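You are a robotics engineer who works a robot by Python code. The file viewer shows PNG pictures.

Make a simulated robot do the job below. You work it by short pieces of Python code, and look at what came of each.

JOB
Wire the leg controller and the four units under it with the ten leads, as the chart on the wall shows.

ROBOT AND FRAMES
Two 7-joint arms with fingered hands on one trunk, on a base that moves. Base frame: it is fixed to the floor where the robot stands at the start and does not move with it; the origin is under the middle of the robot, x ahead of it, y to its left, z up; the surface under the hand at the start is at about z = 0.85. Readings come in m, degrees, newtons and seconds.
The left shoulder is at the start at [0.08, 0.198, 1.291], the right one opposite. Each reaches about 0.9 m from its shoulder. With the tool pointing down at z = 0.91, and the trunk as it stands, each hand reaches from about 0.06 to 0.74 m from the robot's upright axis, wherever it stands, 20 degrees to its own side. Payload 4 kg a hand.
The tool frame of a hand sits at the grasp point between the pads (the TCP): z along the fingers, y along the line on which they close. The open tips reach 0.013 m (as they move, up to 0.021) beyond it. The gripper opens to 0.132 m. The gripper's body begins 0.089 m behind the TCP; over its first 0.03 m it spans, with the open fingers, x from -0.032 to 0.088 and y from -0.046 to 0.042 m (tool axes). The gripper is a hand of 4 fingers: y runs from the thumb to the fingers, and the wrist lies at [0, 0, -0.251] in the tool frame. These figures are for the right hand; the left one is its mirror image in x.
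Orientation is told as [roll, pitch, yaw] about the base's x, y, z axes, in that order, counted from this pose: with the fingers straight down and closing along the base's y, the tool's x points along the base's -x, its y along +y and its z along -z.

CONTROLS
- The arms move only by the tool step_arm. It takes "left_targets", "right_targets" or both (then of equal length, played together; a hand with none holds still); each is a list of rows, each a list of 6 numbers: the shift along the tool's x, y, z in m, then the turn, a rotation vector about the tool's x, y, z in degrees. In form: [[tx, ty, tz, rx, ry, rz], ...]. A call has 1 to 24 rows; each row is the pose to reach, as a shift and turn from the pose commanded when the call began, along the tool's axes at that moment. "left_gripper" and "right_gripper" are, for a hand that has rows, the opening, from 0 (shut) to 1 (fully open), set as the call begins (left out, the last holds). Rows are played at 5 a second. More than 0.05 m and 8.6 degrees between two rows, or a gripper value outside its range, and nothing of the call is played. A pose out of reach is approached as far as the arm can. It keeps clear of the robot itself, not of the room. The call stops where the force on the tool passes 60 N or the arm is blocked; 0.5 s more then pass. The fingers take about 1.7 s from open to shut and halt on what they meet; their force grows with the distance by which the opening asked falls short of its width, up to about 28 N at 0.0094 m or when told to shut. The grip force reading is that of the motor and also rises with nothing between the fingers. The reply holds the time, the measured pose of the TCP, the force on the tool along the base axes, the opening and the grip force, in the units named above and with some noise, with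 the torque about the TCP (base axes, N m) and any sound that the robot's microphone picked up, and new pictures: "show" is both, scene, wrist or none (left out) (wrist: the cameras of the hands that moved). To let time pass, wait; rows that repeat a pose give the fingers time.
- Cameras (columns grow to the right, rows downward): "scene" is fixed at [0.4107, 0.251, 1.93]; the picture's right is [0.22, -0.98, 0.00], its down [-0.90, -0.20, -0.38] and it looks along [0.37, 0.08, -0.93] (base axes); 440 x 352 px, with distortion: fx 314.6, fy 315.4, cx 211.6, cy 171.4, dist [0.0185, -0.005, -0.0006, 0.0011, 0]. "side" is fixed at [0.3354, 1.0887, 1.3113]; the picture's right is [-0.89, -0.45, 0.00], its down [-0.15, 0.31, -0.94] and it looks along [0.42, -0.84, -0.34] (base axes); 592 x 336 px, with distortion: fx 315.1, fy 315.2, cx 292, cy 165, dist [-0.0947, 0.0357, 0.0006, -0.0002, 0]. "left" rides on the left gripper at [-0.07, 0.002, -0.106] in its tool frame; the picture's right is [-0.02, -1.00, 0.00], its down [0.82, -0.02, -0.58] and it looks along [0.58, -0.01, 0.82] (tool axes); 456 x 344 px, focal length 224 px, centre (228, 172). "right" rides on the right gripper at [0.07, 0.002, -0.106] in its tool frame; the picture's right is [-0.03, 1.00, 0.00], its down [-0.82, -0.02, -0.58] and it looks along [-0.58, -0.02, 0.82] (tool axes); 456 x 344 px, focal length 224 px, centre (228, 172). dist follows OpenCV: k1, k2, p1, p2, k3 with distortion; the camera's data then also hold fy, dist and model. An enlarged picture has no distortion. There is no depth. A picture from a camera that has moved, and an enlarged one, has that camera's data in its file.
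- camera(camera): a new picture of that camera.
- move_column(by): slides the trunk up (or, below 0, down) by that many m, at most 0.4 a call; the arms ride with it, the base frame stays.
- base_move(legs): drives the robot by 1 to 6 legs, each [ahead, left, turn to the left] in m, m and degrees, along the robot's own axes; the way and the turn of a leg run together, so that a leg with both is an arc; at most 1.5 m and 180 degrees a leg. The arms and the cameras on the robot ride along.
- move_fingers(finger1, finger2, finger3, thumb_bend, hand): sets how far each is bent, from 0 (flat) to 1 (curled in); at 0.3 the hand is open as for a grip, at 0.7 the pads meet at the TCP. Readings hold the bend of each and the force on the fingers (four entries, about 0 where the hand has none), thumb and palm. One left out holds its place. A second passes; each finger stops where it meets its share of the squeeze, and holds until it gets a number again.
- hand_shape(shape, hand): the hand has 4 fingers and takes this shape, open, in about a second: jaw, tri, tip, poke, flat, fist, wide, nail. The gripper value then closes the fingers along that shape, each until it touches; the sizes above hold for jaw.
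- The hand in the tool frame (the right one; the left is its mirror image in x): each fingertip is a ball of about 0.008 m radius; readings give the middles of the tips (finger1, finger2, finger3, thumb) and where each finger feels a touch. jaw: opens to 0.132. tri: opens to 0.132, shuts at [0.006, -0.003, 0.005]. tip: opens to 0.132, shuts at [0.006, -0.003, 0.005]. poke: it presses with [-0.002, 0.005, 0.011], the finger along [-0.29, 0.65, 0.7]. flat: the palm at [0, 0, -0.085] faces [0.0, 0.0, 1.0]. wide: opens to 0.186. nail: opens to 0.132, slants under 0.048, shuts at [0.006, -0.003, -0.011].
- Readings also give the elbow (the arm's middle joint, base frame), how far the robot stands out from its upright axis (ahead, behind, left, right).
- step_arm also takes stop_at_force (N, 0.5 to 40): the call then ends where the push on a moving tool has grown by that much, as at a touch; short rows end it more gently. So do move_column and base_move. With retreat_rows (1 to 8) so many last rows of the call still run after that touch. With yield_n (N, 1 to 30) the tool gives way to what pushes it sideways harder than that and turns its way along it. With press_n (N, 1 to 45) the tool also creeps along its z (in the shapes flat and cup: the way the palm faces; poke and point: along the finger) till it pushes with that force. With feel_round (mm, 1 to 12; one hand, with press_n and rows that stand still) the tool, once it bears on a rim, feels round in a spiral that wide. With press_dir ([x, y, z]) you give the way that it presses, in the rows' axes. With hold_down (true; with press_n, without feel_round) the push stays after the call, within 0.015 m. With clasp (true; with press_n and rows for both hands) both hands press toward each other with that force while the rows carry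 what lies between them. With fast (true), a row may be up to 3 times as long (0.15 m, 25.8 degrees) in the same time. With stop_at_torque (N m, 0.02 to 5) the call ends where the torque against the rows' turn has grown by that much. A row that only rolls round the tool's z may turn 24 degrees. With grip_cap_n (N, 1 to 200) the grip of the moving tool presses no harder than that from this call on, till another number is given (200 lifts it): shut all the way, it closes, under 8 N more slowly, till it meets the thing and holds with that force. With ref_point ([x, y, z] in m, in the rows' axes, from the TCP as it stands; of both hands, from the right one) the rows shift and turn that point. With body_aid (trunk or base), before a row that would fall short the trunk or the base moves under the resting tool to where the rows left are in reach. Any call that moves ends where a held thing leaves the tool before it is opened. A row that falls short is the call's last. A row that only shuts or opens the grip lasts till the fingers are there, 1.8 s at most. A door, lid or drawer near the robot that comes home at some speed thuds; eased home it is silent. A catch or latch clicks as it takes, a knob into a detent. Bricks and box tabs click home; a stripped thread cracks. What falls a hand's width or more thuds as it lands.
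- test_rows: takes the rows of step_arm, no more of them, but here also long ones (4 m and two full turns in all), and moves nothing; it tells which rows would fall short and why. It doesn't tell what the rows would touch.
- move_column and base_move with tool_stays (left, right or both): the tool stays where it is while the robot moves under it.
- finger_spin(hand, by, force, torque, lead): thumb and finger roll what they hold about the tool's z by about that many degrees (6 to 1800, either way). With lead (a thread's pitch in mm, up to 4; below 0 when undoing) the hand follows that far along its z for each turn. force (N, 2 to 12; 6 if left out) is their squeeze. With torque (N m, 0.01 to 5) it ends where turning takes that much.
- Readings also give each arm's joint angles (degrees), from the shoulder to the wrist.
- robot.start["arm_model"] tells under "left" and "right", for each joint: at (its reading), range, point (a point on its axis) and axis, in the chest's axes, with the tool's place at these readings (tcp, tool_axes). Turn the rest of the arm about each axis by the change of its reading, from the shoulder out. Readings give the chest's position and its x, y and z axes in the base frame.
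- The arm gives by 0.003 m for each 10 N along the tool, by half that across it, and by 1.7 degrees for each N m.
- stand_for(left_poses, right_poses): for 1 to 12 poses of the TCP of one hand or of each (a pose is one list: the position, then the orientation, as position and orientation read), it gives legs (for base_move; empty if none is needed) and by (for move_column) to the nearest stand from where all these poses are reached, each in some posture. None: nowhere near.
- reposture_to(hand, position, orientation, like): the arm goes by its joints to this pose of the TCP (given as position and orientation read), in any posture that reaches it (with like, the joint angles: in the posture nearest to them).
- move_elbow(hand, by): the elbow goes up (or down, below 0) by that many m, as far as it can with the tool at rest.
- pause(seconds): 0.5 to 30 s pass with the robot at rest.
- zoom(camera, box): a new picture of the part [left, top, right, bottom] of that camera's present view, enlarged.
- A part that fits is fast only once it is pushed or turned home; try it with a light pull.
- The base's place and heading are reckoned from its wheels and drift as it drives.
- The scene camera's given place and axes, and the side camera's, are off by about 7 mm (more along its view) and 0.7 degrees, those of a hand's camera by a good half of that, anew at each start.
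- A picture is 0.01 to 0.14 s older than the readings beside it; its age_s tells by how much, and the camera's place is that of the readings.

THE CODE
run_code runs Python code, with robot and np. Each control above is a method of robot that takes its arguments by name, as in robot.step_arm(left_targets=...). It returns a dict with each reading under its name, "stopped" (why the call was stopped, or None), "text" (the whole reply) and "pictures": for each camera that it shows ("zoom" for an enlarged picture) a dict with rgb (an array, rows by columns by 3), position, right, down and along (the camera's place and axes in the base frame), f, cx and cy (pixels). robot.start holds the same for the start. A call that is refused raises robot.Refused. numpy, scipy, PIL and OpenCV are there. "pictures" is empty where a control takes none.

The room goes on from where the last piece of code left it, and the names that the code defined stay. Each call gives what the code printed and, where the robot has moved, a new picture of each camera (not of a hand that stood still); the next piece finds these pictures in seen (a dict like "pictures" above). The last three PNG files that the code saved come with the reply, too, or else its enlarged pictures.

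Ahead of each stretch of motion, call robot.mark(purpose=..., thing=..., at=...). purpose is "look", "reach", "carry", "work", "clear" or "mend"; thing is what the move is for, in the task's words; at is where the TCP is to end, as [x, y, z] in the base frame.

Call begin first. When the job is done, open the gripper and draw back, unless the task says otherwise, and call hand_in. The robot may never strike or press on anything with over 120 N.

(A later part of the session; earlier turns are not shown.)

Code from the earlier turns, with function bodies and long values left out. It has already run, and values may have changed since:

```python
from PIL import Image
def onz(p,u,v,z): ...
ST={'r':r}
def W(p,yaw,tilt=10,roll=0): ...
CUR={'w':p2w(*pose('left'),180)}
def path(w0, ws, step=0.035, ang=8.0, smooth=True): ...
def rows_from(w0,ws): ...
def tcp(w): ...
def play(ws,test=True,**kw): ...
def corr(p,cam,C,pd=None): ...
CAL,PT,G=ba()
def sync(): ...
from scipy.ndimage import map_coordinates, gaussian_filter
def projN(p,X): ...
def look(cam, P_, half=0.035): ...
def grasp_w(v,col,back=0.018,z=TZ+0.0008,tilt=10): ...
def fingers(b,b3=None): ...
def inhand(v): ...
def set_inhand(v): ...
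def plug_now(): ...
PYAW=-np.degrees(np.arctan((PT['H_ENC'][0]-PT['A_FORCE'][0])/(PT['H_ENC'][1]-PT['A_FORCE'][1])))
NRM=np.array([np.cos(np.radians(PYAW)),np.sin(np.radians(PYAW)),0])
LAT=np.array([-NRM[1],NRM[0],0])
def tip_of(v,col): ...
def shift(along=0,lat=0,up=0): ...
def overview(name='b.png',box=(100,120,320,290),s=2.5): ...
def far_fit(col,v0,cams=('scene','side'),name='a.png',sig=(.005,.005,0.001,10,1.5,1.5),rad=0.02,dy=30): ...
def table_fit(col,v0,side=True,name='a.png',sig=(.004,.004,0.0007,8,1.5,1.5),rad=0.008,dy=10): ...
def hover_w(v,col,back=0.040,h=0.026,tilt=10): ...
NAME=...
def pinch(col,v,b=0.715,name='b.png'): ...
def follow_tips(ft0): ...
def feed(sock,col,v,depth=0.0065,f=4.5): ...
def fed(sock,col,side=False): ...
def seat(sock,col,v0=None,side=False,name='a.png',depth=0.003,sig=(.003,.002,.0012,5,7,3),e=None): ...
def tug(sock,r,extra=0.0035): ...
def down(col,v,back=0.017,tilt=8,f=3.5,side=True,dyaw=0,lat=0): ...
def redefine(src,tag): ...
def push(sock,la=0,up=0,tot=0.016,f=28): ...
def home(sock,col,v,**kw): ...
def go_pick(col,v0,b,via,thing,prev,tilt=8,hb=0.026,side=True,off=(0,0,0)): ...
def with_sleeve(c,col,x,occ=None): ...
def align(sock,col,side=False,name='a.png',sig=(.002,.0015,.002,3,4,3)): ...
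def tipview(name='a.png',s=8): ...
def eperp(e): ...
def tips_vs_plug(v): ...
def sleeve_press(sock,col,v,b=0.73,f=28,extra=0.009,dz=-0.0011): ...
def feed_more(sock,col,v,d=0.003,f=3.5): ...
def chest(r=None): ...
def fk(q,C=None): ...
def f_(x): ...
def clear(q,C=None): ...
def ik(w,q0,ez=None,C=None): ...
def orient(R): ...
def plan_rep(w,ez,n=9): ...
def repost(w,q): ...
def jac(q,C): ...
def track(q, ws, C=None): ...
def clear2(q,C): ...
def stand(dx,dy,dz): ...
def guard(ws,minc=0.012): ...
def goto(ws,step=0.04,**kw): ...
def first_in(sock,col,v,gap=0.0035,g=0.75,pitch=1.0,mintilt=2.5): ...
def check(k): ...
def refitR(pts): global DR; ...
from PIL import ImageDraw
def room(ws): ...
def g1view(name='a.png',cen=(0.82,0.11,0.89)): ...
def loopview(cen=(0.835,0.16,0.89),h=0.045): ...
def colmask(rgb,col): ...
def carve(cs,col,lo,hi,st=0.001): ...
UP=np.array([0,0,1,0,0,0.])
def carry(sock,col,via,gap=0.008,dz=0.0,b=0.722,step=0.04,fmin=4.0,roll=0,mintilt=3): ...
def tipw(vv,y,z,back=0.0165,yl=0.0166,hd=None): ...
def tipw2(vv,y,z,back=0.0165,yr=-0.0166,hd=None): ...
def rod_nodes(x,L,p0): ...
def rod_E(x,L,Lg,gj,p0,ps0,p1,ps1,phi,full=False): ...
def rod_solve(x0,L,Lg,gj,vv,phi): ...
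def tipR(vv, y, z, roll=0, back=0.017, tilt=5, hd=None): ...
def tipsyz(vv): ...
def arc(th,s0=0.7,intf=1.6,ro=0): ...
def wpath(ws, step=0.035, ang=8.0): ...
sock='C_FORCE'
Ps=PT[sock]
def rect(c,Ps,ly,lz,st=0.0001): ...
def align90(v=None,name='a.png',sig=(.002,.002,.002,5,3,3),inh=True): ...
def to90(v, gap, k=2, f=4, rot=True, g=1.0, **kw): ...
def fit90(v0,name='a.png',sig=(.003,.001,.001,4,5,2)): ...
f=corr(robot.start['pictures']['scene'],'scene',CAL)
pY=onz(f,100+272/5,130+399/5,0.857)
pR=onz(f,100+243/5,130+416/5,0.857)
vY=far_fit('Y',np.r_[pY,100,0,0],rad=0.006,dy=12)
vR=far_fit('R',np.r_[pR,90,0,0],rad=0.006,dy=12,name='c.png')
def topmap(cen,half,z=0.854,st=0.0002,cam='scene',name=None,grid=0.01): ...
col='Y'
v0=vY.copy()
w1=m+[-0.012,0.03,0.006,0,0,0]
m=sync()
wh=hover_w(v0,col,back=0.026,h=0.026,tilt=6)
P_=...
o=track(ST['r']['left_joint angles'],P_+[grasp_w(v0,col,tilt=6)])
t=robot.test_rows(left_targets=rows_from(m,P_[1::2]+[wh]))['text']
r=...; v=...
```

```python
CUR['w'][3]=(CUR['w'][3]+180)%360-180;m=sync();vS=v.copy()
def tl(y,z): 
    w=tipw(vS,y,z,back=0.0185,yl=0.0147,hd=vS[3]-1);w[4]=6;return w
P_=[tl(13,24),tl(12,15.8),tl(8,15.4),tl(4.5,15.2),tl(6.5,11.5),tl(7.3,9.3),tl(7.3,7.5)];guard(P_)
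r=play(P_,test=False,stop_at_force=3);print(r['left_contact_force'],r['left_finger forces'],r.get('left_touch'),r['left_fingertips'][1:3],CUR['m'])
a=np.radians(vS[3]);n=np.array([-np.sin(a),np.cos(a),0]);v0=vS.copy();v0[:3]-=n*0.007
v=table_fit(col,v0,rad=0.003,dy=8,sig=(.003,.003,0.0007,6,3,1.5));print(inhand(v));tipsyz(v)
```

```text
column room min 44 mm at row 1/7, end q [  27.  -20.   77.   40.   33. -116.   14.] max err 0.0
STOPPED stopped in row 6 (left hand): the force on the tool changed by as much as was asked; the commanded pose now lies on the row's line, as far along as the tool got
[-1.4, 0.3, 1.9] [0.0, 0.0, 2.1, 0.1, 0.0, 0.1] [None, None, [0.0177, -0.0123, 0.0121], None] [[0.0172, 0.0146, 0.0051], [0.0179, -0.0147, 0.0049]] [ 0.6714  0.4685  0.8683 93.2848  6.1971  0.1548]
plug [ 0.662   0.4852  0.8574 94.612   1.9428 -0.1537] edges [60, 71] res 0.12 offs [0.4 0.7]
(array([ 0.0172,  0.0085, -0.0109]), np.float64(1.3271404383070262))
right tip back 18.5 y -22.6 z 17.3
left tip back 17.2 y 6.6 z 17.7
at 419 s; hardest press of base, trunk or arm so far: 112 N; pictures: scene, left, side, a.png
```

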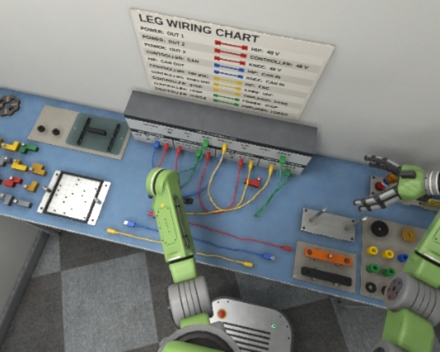

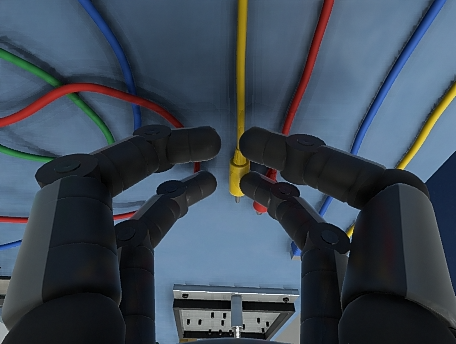

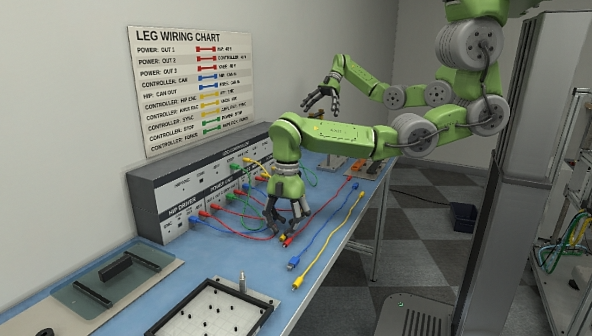

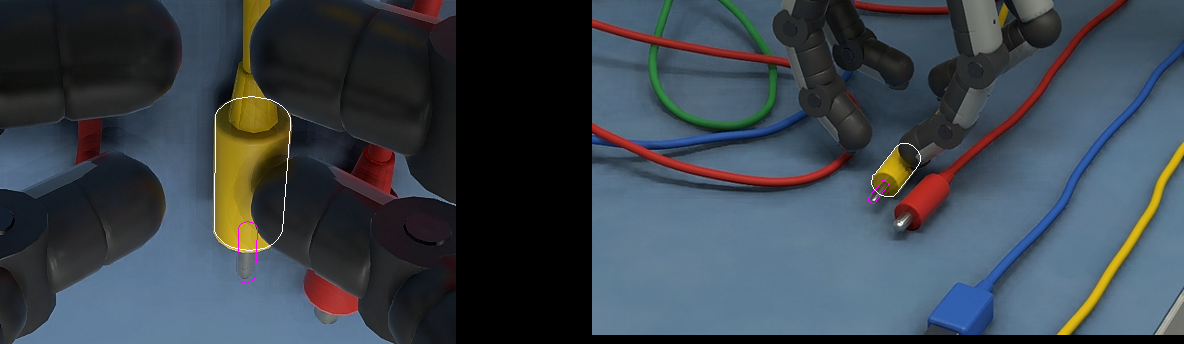

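```python
m=sync();vS=v.copy()
P_=[tl(8,19.5),tl(14,16),tl(14.3,11),tl(11.5,10.5),tl(8.5,10.3),tl(9.5,8.5),tl(9.6,7)]
r=play(P_,test=False,stop_at_force=3);print(r['left_contact_force'],r['left_finger forces'],r.get('left_touch'),r['left_fingertips'][1:3],CUR['m'])
v0=vS.copy();v0[:3]-=n*0.005
v=table_fit(col,v0,rad=0.003,dy=8,sig=(.003,.003,0.0007,6,3,1.5));print(inhand(v));tipsyz(v)
```

```text
STOPPED stopped in row 7 (left hand): the force on the tool changed by as much as was asked; the commanded pose now lies on the row's line, as far along as the tool got
[-1.0, 0.0, 0.1] [0.1, 0.0, 0.3, 0.1, 0.1, 0.0] None [[0.0172, 0.0146, 0.0051], [0.018, -0.0141, 0.0057]] [ 0.6673  0.4682  0.8606 93.8498  5.8006 -0.2416]
plug [ 0.6658  0.4863  0.8579 91.4012  2.0131 -0.0106] edges [82, 83] res 0.23 offs [-2.4 -0.7]
(array([ 0.0182,  0.0003, -0.0027]), np.float64(-2.448571641007703))
right tip back 18.4 y -15.7 z 9.7
left tip back 18.7 y 13.0 z 9.1
at 421 s; hardest press of base, trunk or arm so far: 112 N; pictures: scene, left, side, a.png
```

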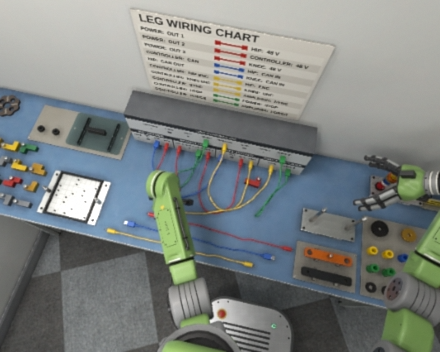

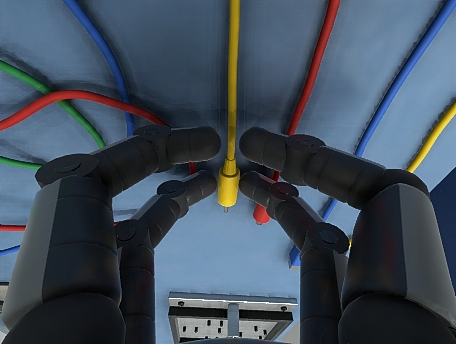

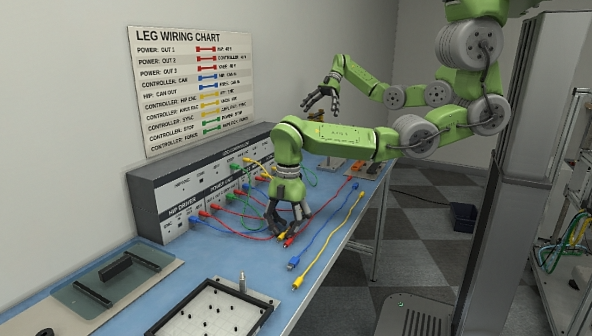

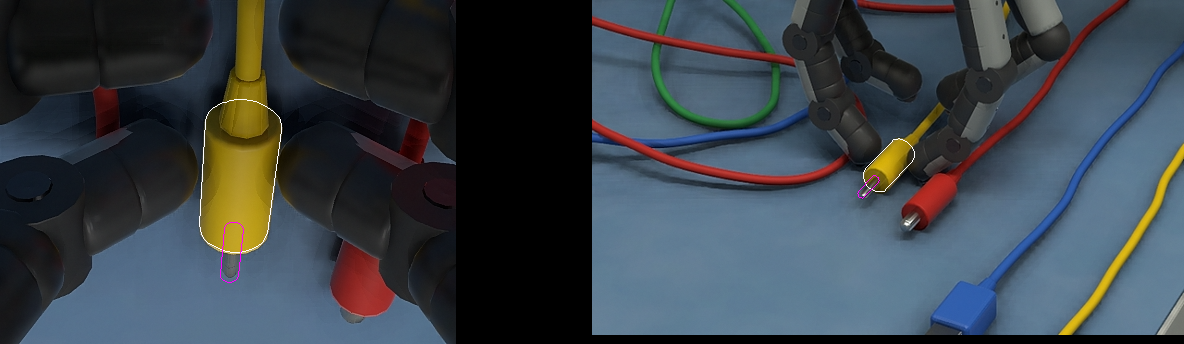

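```python
m=sync();r=play([m-UP*0.001],test=False);print(r['left_contact_force'],CUR['m'][2])
v=pinch(col,v,0.718);print(ST['r'].get('left_touch'))
v0=v.copy();v0[4]=0;set_inhand(v0);m=sync();sock='C_SYNC';ft0=np.array(ST['r']['left_fingertips'])[1:3].mean(0)
robot.mark(purpose='carry',thing='yellow lead plug to '+NAME[sock],at=tcp(W(PT[sock]-NRM*0.04,PYAW,5)))
r=play([m+[0,-0.001,0.008,0,0,0],m+[0.003,-0.008,0.022,-2,0,0]],test=False);print(r['left_contact_force'],r['left_finger forces'][1:3],r['left_fingertips'][1:3],r.get('left_touch'));follow_tips(ft0)
vp=plug_now();x=table_fit(col,vp,rad=0,sig=(.002,.002,0.002,4,5,.01));print(inhand(x))
```

```text
[-0.1, -0.9, 2.2] 0.8583993779966648
pinch [0.0, 6.5, 7.7, 0.0, 0.0, 0.1] [[0.0185, 0.0106, 0.006], [0.0176, -0.0123, 0.0072]] [-0.2, 0.1, 4.2]
plug [ 0.6667  0.4842  0.8572 91.9162  2.5483 -0.3978] edges [53, 79] res 0.26 offs [-0.9  1.1]
inhand (array([ 0.0181,  0.0008, -0.0039]), np.float64(-1.9072093619651298))
[None, [0.0182, 0.0055, 0.0086], [0.0172, -0.0087, 0.0089], None]
[0.5, 0.1, 0.5] [5.1, 5.3] [[0.0175, 0.0103, 0.006], [0.018, -0.013, 0.0063]] [None, [0.0187, 0.0046, 0.0081], [0.0179, -0.0072, 0.0076], None]
plug [ 0.668   0.476   0.8762 90.1078  1.156  -0.3675] edges [53, 81] res 0.28 offs [-2.2  0.5]
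(array([ 0.0177,  0.0012, -0.0042]), np.float64(-1.7660524547169416))
at 424 s; hardest press of base, trunk or arm so far: 112 N; pictures: scene, left, side, b.png, a.png
```

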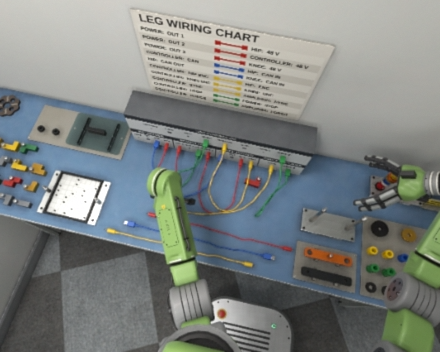

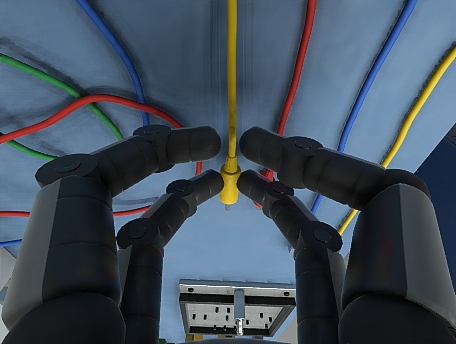

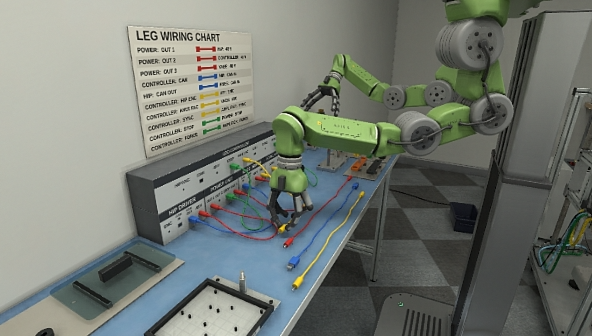

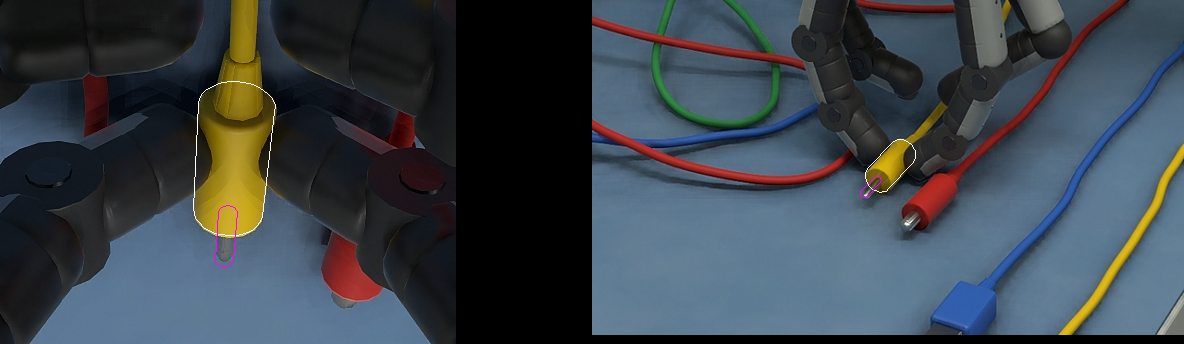

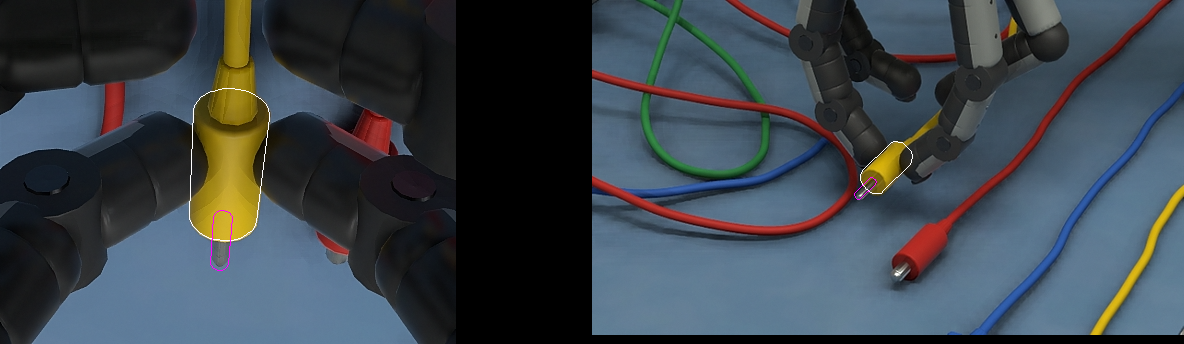

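```python
vp=plug_now();vp[4]=1;set_inhand(vp)
v=carry(sock,col,lambda wt:[W([0.70,0.43,0.92],55,6),W([0.76,0.33,0.97],20,6),W([0.80,0.20,0.985],3,5),W([wt[0]-0.02,wt[1],wt[2]+0.003],wt[3],wt[4])],gap=0.008,step=0.035)
```

```text
column room min 41 mm at row 3/15, end q [  -9.   17.   63.   27.   45. -128.  -35.] max err 0.1
arrived [0.5, -0.5, -0.5] [0.1, 5.0, 5.3, 0.0, 0.0, 0.0] [[0.0175, 0.0103, 0.006], [0.018, -0.013, 0.0063]] [None, [0.0178, 0.0051, 0.0084], [0.0181, -0.007, 0.0096], None] [ 0.8641  0.155   0.9752  1.0188  4.5811 -0.    ]
selfloc [-0.26, ('sock', np.float64(-0.04))] area 1.06 e mm [ 0.6  0.8 -0.5]
sleeve 0.6 mm -> pitch -1.6
angles [-0.7 -1.6  0.1] moved in hand [ 0.5 -0.1 -1.8] [-0.3 -1.5  0. ] [40, 40] 0.2 offs [ 0.2  1.3  0.  -0. ] [-0.22  0.07]
TIP from socket mm: along -7.6 lateral -0.3 up -1.8
at 427 s; hardest press of base, trunk or arm so far: 112 N; pictures: scene, left, side, a.png
```

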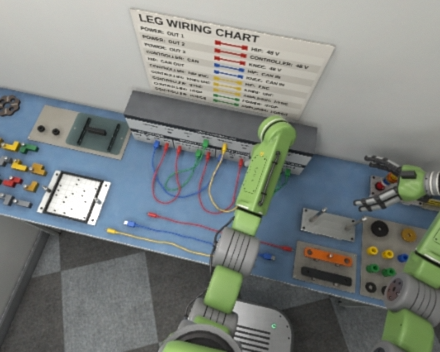

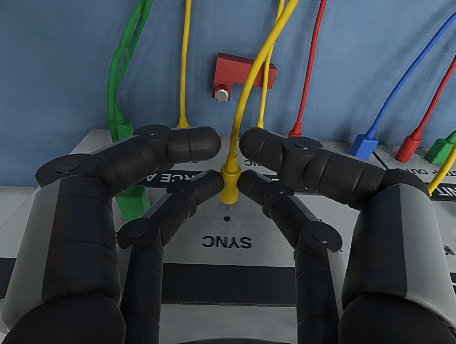

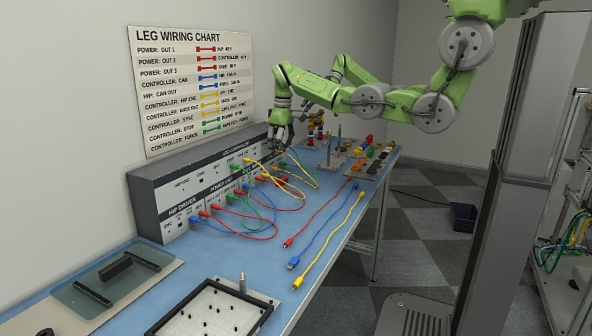

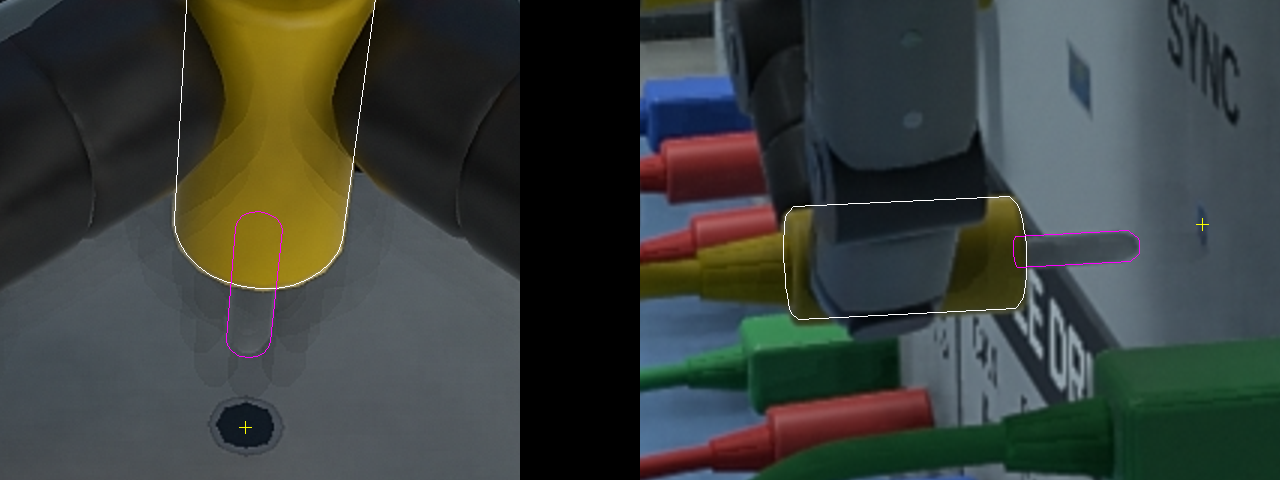

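```python
def off(v,sock,col):
    d=tip_of(v,col)-PT[sock];return d@NRM*1e3,d@LAT*1e3,d[2]*1e3
first_in(sock,col,v,g=0.9)
v,S=align(sock,col,name='b.png');o=off(v,sock,col)
if np.hypot(o[1],o[2])<1.5 and -4.5<o[0]<-1:
    feed(sock,col,v,0.0075,4);v=fed(sock,col)
```

```text
asked [3.9 0.2 0.1] [-0.   2.6 -0.1] [0.4, 0.3, 0.3] [None, [0.0181, 0.0046, 0.0077], [0.019, -0.0065, 0.0085], None]
selfloc [-0.39, ('sock', np.float64(0.12))] area 0.95 e mm [ 1.3 -0.3 -0.9]
sleeve 1.5 mm -> pitch 0.8
angles [-1.5  0.8  0.5] moved in hand [ 0.6  0.  -0.5] [-0.2 -0.1  0. ] [48, 40] 0.38 offs [ 0.3  0.3 -0.  -0. ] [ 0.65 -0.07]
TIP from socket mm: along -2.2 lateral -0.2 up -0.3
feed [-4.1, 0.4, -0.8] [5.3, 5.3] moved [8.1 0.5 0.6] asked [9.7 0.  0.3]
sleeve 0.5 mm -> pitch 1.8
FRONT from socket mm: along -9.3 lateral -0.0 up -0.1 [-2.3  1.8  0.2] [54, 40] 0.3 e [ 0.1 -0.   0.2] offs [ 0.2  1.8  0.  -0.1]
at 430 s; hardest press of base, trunk or arm so far: 112 N; pictures: scene, left, side, b.png, a.png
```

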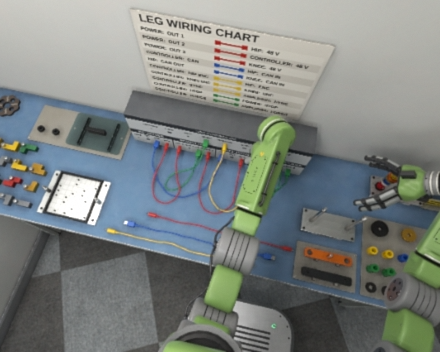

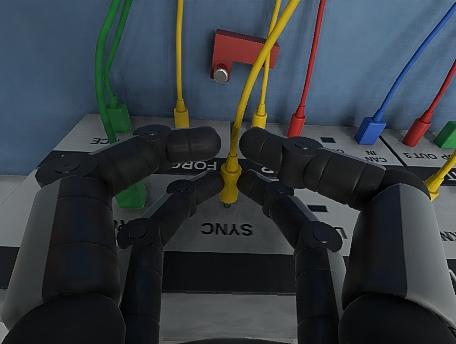

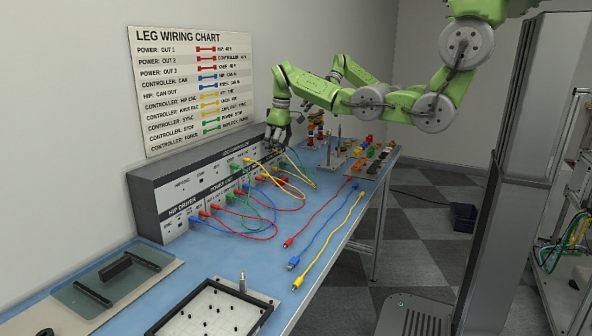

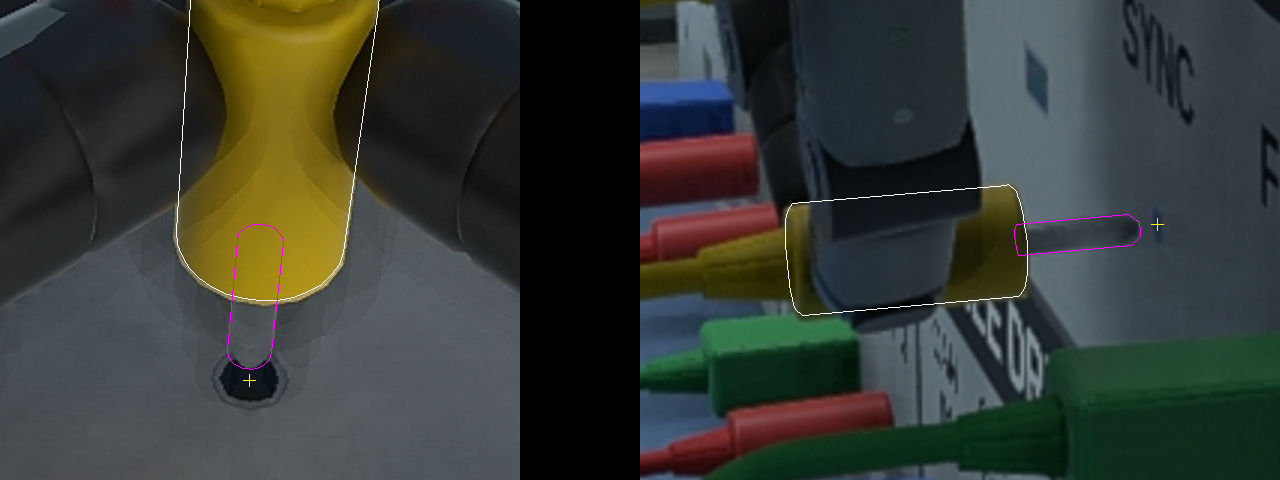

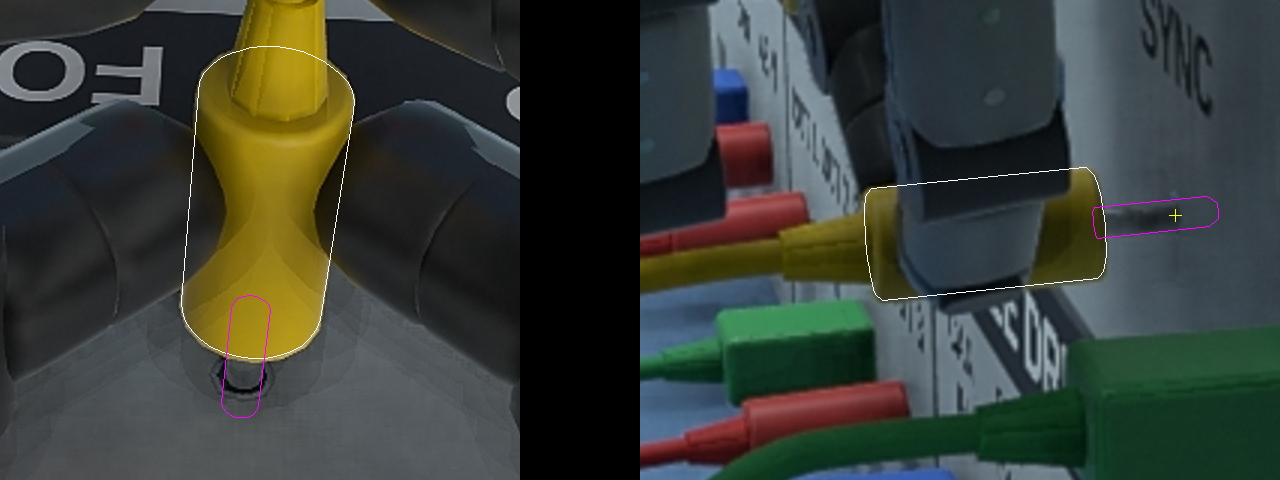

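```python
v=feed_more(sock,col,v,d=0.0022,f=2.5)
```

```text
more [-4.6, 0.5, -0.4] [5.3, 5.6] [None, [0.0181, 0.0039, 0.0086], [0.018, -0.0064, 0.0084], None] [ 2.6  0.2 -0.3]
sleeve 0.1 mm -> pitch 3.3
FRONT from socket mm: along -6.4 lateral 0.5 up -0.4 [-1.3  3.3  0.2] [54, 40] 0.27 e [ 0.1 -0.   0.3] offs [ 0.6  1.4  0.  -0.1]
at 431 s; hardest press of base, trunk or arm so far: 112 N; pictures: scene, side, a.png
```

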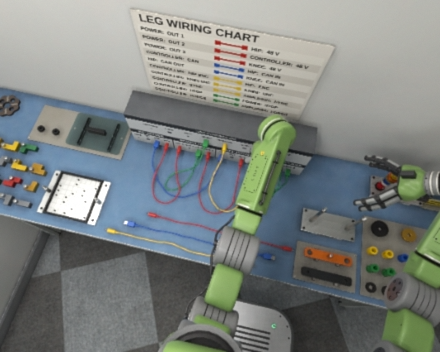

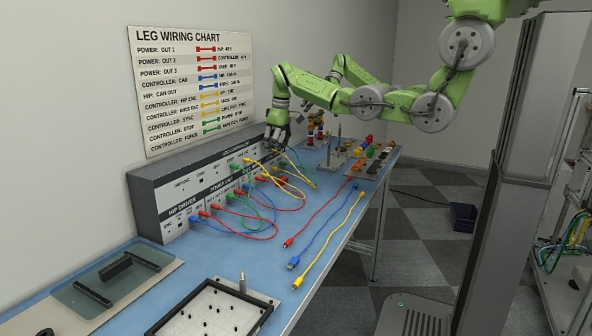

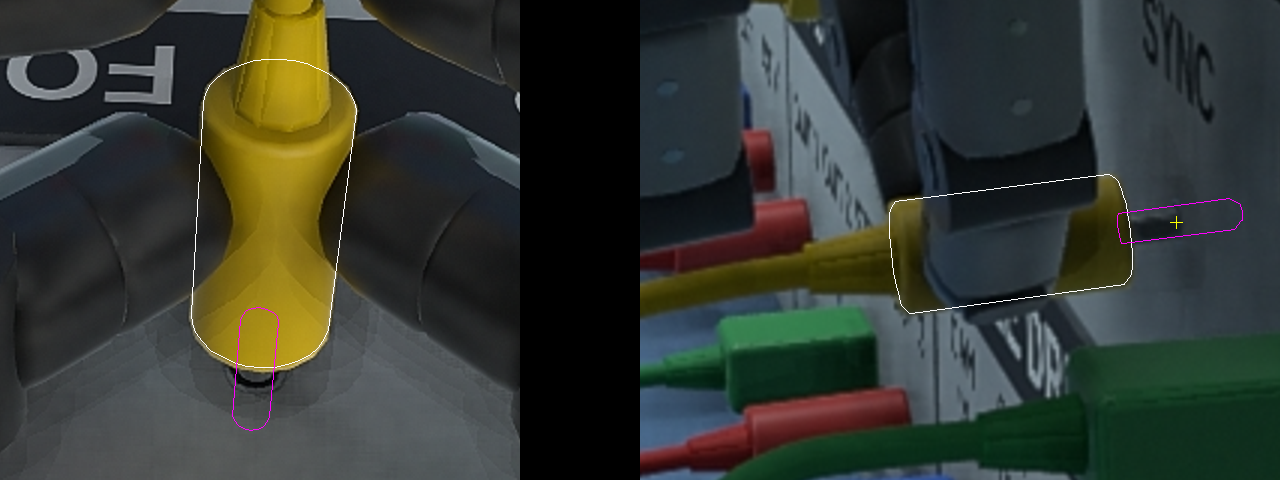

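```python
ok,r,v=home(sock,col,v);print(ok)
c,s=overview('c.png',(100,130,320,306),2.5)
```

```text
sleeve 0.1 mm -> pitch 3.7
FRONT from socket mm: along -6.5 lateral 0.6 up 0.0 [-1.2  3.7  0.2] [98, 26] 0.33 e [ 0. -0.  0.] offs [ 0.4  1.9  0.  -0.1]
at sleeve, err [-0.4  0.2  2.1]
sleeve [0.0, 7.3, 7.0, 0.1, 0.0, 0.1] [-0.2, -0.6, -0.4] [[0.0181, 0.0089, 0.004], [0.018, -0.0099, 0.0042]] [None, [0.0191, 0.0029, 0.0048], [0.019, -0.0032, 0.0048], None]
t 435.1 stopped: None
   contact_force [-17.0, -1.0, 0.2]
   finger forces [0.0, 15.0, 9.9, 0.0, 0.1, 0.0]
   fingertips [[-0.0182, 0.0126, -0.0106], [0.0181, 0.0089, 0.004], [0.0179, -0.0088, 0.0041], [-0.0181, -0.012, -0.0109]]
  >> heard: snap
  >> hardest press of base, trunk or arm so far: 112 N
  >> stops so far: 1
moved [ 9.5 -0.   1.1] asked [16.5 -0.5  3.8]
no sleeve seen
FRONT from socket mm: along 0.3 lateral 0.1 up 0.2 [-1.3  1.1  0. ] [64, 72] 0.12 e [-0.7  0.  -1.4] offs [ 0.   0.5  0.  -0. ]
pull [5.7, -0.4, -0.7] [6.8, 6.1] []
no sleeve seen
FRONT from socket mm: along 0.5 lateral 0.3 up 0.2 [-0.8  0.3  0. ] [69, 78] 0.14 e [-0.2  0.  -0.4] offs [ 0.1  1.1  0.  -0. ]
True
at 436 s; hardest press of base, trunk or arm so far: 112 N; pictures: scene, left, side, b.png, a.png, c.png
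```

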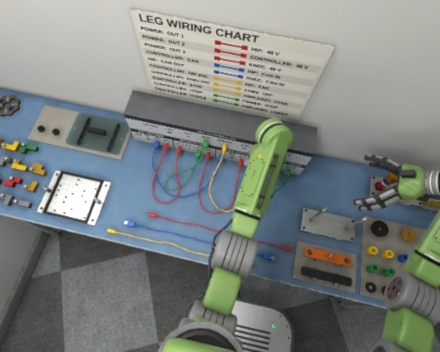

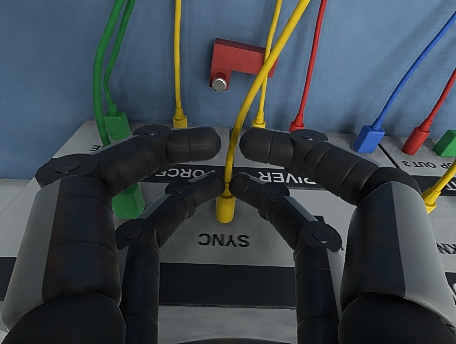

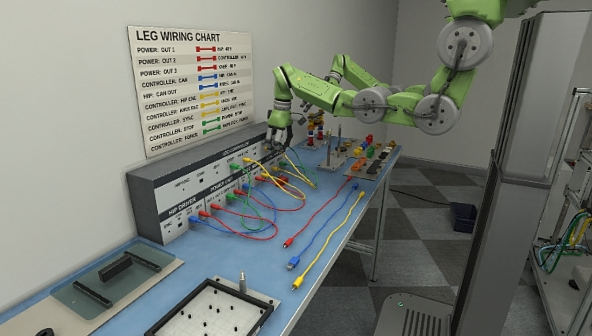

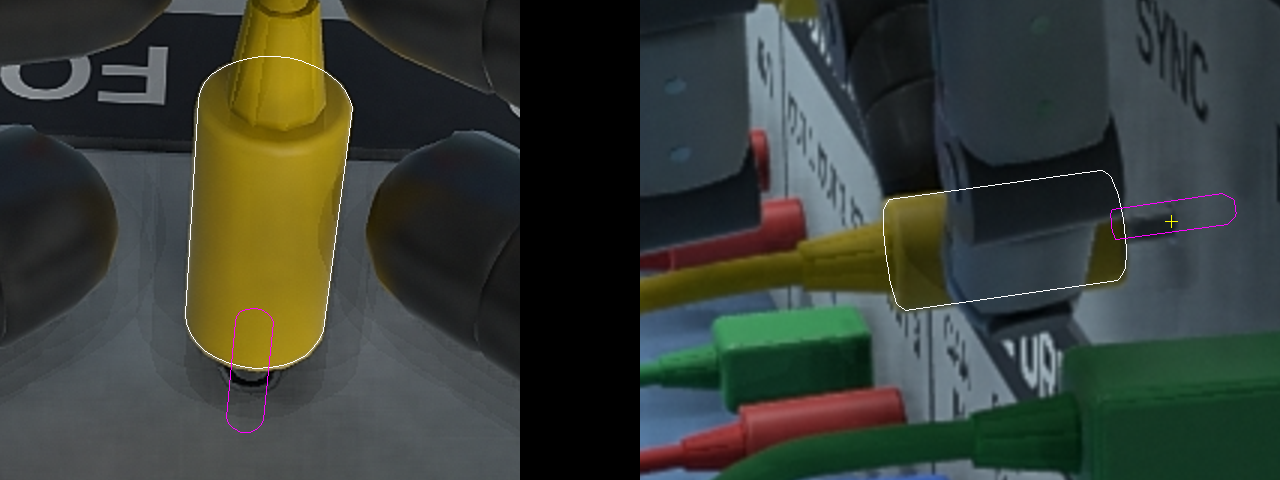

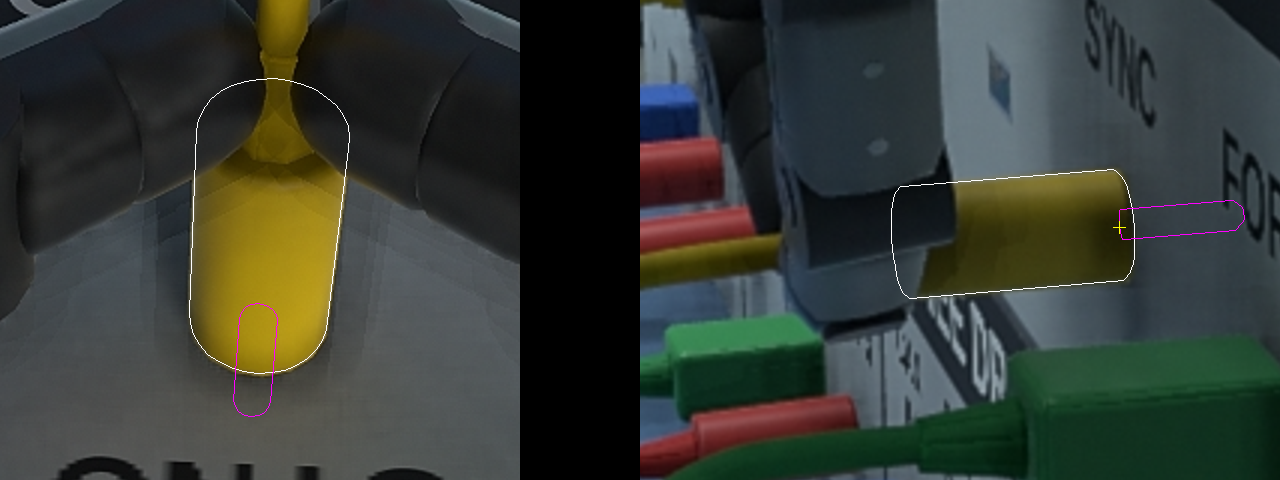

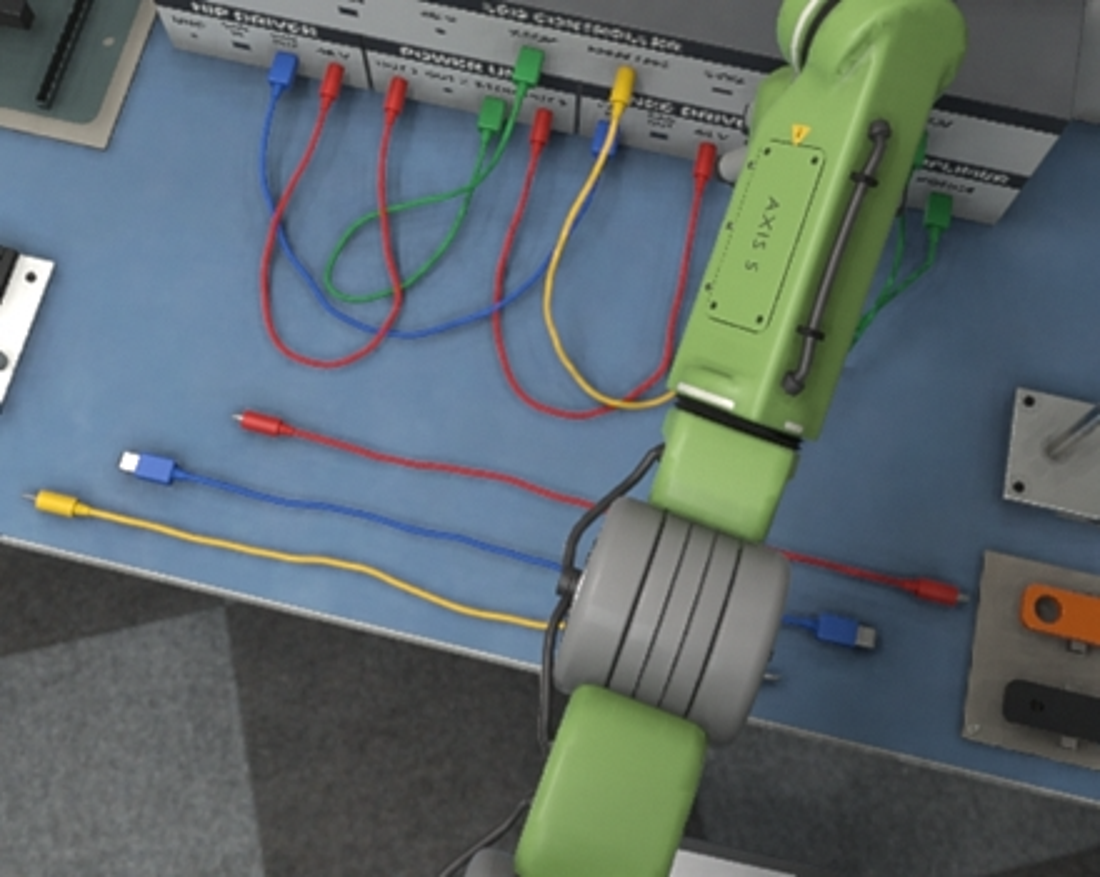

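```python
col='R';v0=far_fit('R',vR,rad=0.004,dy=6,name='b.png');v0[4:]=0
m=sync();via=lambda m,wh:[m+[-0.012,0,0.035,0,0,0],W([0.77,0.33,1.0],35,6),W([0.66,0.46,0.92],80,6)]
wh=hover_w(v0,col,back=0.026,h=0.028,tilt=6);P_=path(m,via(m,wh)+[wh,grasp_w(v0,col,tilt=6)],step=0.04,ang=8.3);o=track(ST['r']['left_joint angles'],P_);print([round(a[2]*1e3) for a in o])
wt=W(PT['P_2']-NRM*0.02+[0,0,0.003],PYAW,4,-5);P2=path(P_[-1],[W([0.70,0.47,0.93],50,6),W([0.83,0.425,0.93],0,5,-5),wt],step=0.04,ang=8.3);o2=track(o[-1][0],P2);print([round(a[2]*1e3) for a in o2],o2[-1][0].round(0),o2[-1][1])
if min(a[2] for a in o)>0.018:
    v=go_pick(col,v0,0.645,via,'left plug of the red lead','yellow lead plug in CONTROLLER SYNC',tilt=6);print(clear2(np.array(ST['r']['left_joint angles']),chest()))
```

```text
plug [ 0.6405  0.5017  0.8569 86.9486 -1.5134  0.0869] edges [100, 90] res 0.1 q 0.42
[119, 104, 90, 78, 67, 57, 49, 40, 35, 30, 27, 29, 36]
[38, 41, 45, 52, 61, 72, 86, 102, 122, 148, 182, 215] [  21.   40.   30.   19.   40. -106.  -79.] 0.01264228722441807
column room min 30 mm at row 11/12, end q [  31.  -29.   87.   42.   35. -119.    5.] max err 0.0
[0.6, -0.1, -0.2] [[0.018, 0.0185, 0.0046], [0.0185, -0.0179, 0.005]]
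plug [ 0.6401  0.4994  0.8566 87.8565  0.4923 -0.0227] edges [96, 89] res 0.16 offs [-2.2  1.2]
0.028291177699599435
at 440 s; hardest press of base, trunk or arm so far: 112 N; pictures: scene, left, side, b.png, a.png
```

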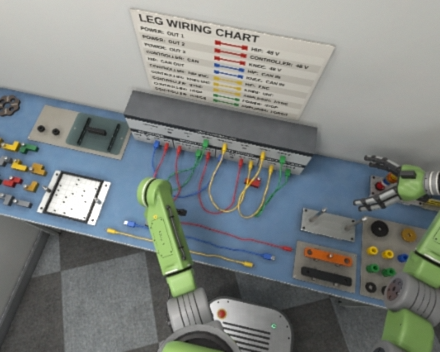

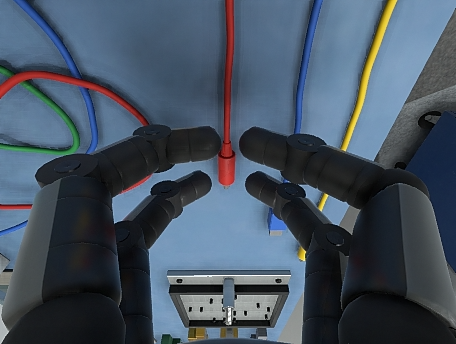

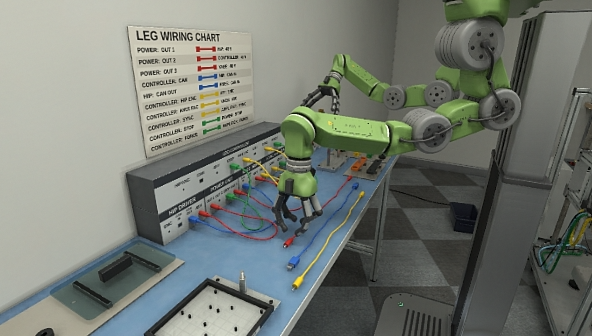

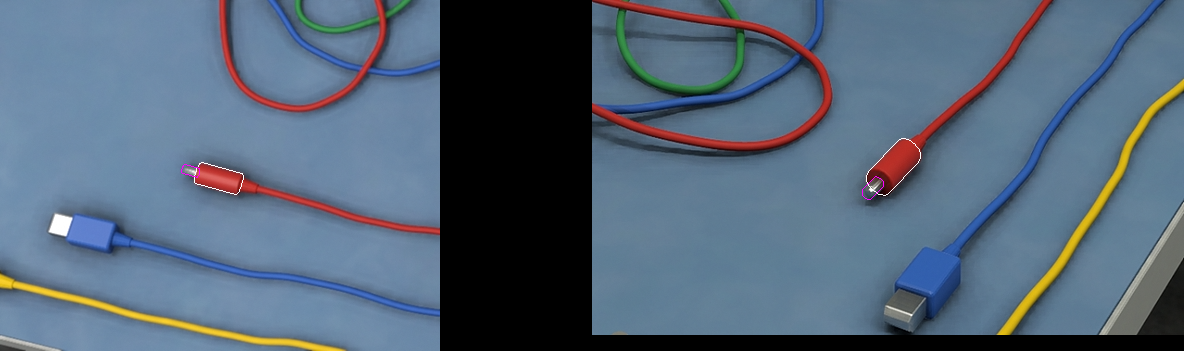

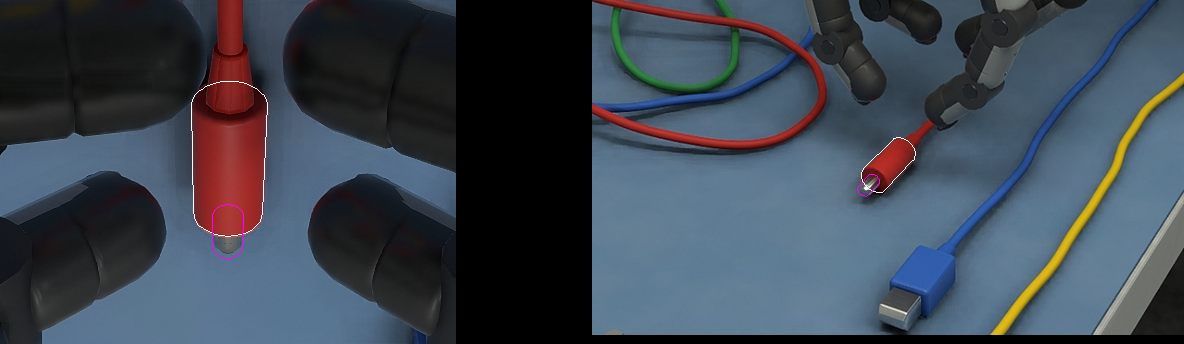

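```python
def lift_check(col,v,sock,d=(0,0,0.022)):
    v0=v.copy();v0[4]=0;set_inhand(v0);m=sync();ft0=np.array(ST['r']['left_fingertips'])[1:3].mean(0)
    robot.mark(purpose='carry',thing={'B':'blue','R':'red','Y':'yellow','G':'green'}[col]+' lead plug to '+NAME[sock],at=tcp(W(PT[sock]-NRM*0.04,PYAW,5)))
    P_=[m+np.r_[np.array(d)*[0.2,0.2,0.4],0,0,0],m+np.r_[d,0,0,0]];guard(P_)
    r=play(P_,test=False);print('lifted',r['left_contact_force'],r['left_finger forces'][1:3],r['left_fingertips'][1:3],r.get('left_touch'));follow_tips(ft0);return r
v,ok=down(col,v,0.018,6,f=3.0);print(ok)
if ok:
    v=pinch(col,v,0.72);sock='P_2'
    if ST['r']['left_contact_force'][2]<5.5: r=lift_check(col,v,sock,(0.008,0,0.02))
```

```text
down at [ 0.6376  0.4815  0.8601 87.7592  6.389   0.1629] [-0.4, -1.0, 1.4] [0.0, 0.0, 0.8, 0.1, 0.0, 0.0] [None, None, [0.0146, -0.0174, 0.0143], None]
plug [ 0.6399  0.5017  0.8577 87.9466  1.7685  0.0935] edges [99, 86] res 0.24 offs [-0.3 -0.2]
inhand [20.3 -1.5 -2.4] 0.2
True
pinch [0.0, 6.5, 10.5, 0.0, 0.0, 0.0] [[0.0178, 0.0084, 0.0041], [0.0174, -0.0149, 0.006]] [1.2, 0.0, 3.9]
plug [ 0.6358  0.5009  0.8578 87.9829  1.6746  0.8581] edges [53, 67] res 0.29 offs [0.4 1.1]
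inhand (array([ 0.02  ,  0.0042, -0.003 ]), np.float64(0.28949870867381833))
column room min 34 mm at row 1/2, end q [  31.  -27.   87.   38.   33. -116.    5.] max err 0.1
STOPPED stopped in row 2 (left hand): the held thing left the tool; the commanded pose is now the measured one
lifted [0.9, -0.1, 0.2] [0.1, 0.0] [[0.0179, 0.0048, 0.0038], [0.0184, -0.0094, 0.0043]] None
at 444 s; hardest press of base, trunk or arm so far: 112 N; pictures: scene, left, side, a.png, b.png
```

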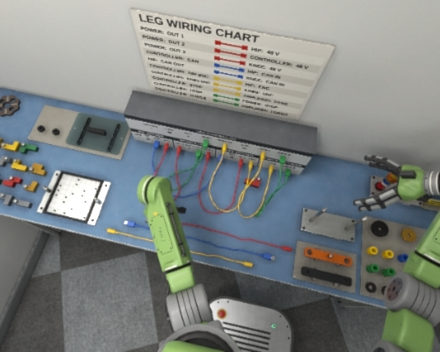

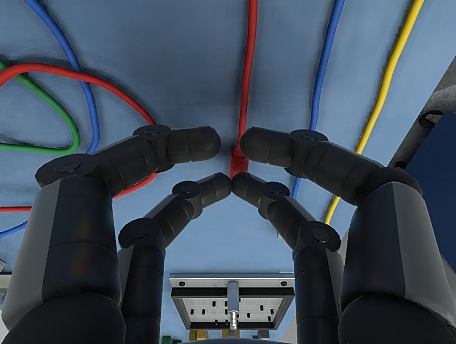

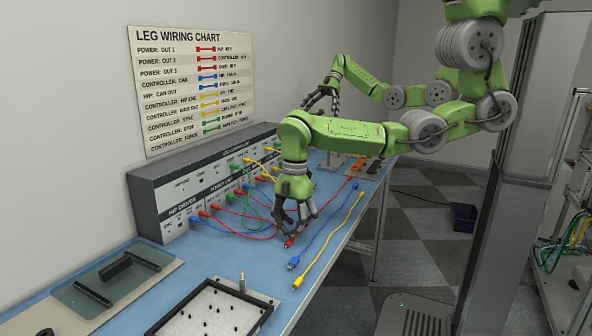

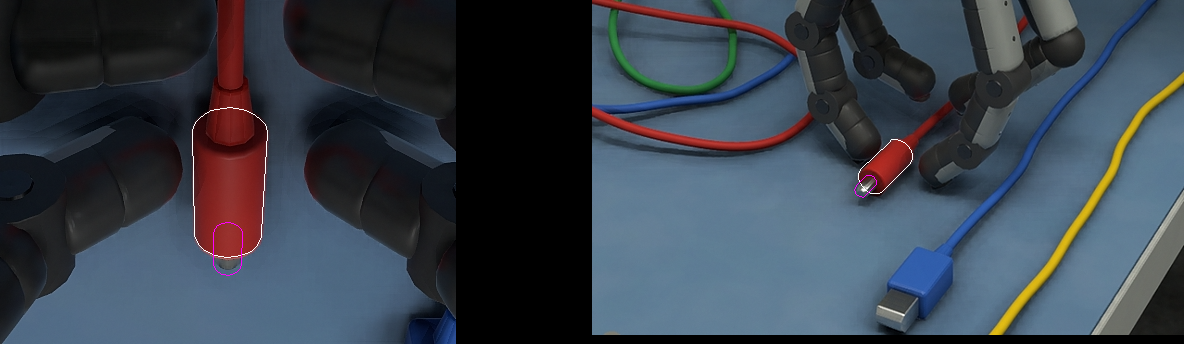

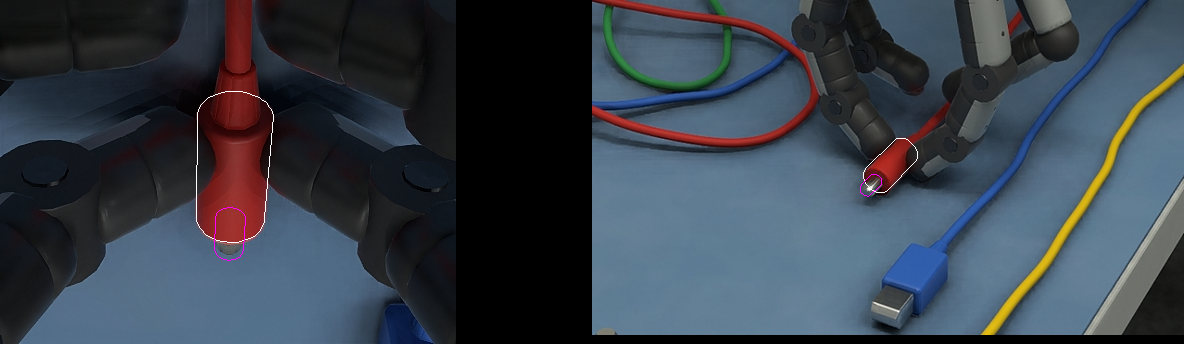

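```python
robot.mark(purpose='mend',thing='left plug of the red lead',at=tcp(grasp_w(v,col,tilt=6)))
r=fingers(0.66);print(r['left_fingertips'][1:3])
v0=v.copy();v0[2]=0.857;v0[4:]=0
v=table_fit(col,v0,rad=0.006,dy=8,name='b.png');print(inhand(v))
def down2(col,v,back=0.018,tilt=6,f=2.0,lat=0):
    wg=grasp_w(v,col,back=back,tilt=tilt);ft=ST['r']['left_fingertips'];a=np.radians(v[3]);n=np.array([-np.sin(a),np.cos(a)]);wg[:2]+=n*(lat+(ft[1][1]+ft[2][1])/2)
    m=sync();P=path(m,[wg+UP*0.013,wg+UP*0.005],step=0.014)+[wg+UP*0.002,wg-UP*0.0005,wg-UP*0.003];guard(P)
    r=play(P,test=False,stop_at_force=f);print('down at',CUR['m'],r['left_contact_force'],r['left_finger forces'],r.get('left_touch'))
    v=table_fit(col,v,rad=0,sig=(.002,.002,0.0007,5,3,1.5));tipsyz(v);return v
v=down2(col,v,0.0175)
```

```text
[[0.0176, 0.014, 0.0048], [0.0169, -0.0143, 0.0055]]
plug [ 0.6384  0.501   0.8571 87.3897  0.9727  0.0457] edges [55, 93] res 0.22 offs [-0.1  0.9]
(array([ 0.019 ,  0.0085, -0.0211]), np.float64(-0.22319646908286472))
column room min 35 mm at row 1/5, end q [  32.  -28.   84.   39.   32. -112.    1.] max err 0.1
STOPPED stopped in row 5 (left hand): the force on the tool changed by as much as was asked; the commanded pose now lies on the row's line, as far along as the tool got
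down at [ 0.6389  0.4847  0.86   87.5444  6.3786  0.1772] [0.1, 0.6, 1.0] [0.0, 1.5, 0.3, 0.1, 0.0, 0.0] [None, [0.0136, 0.0145, 0.0154], [0.0138, -0.0141, 0.015], None]
plug [ 0.6395  0.5014  0.8575 87.1824  1.6639  0.0025] edges [99, 64] res 0.29 offs [2.1 1.7]
right tip back 16.3 y -15.0 z 8.6
left tip back 16.5 y 15.5 z 8.5
at 447 s; hardest press of base, trunk or arm so far: 112 N; pictures: scene, left, side, b.png, a.png
```

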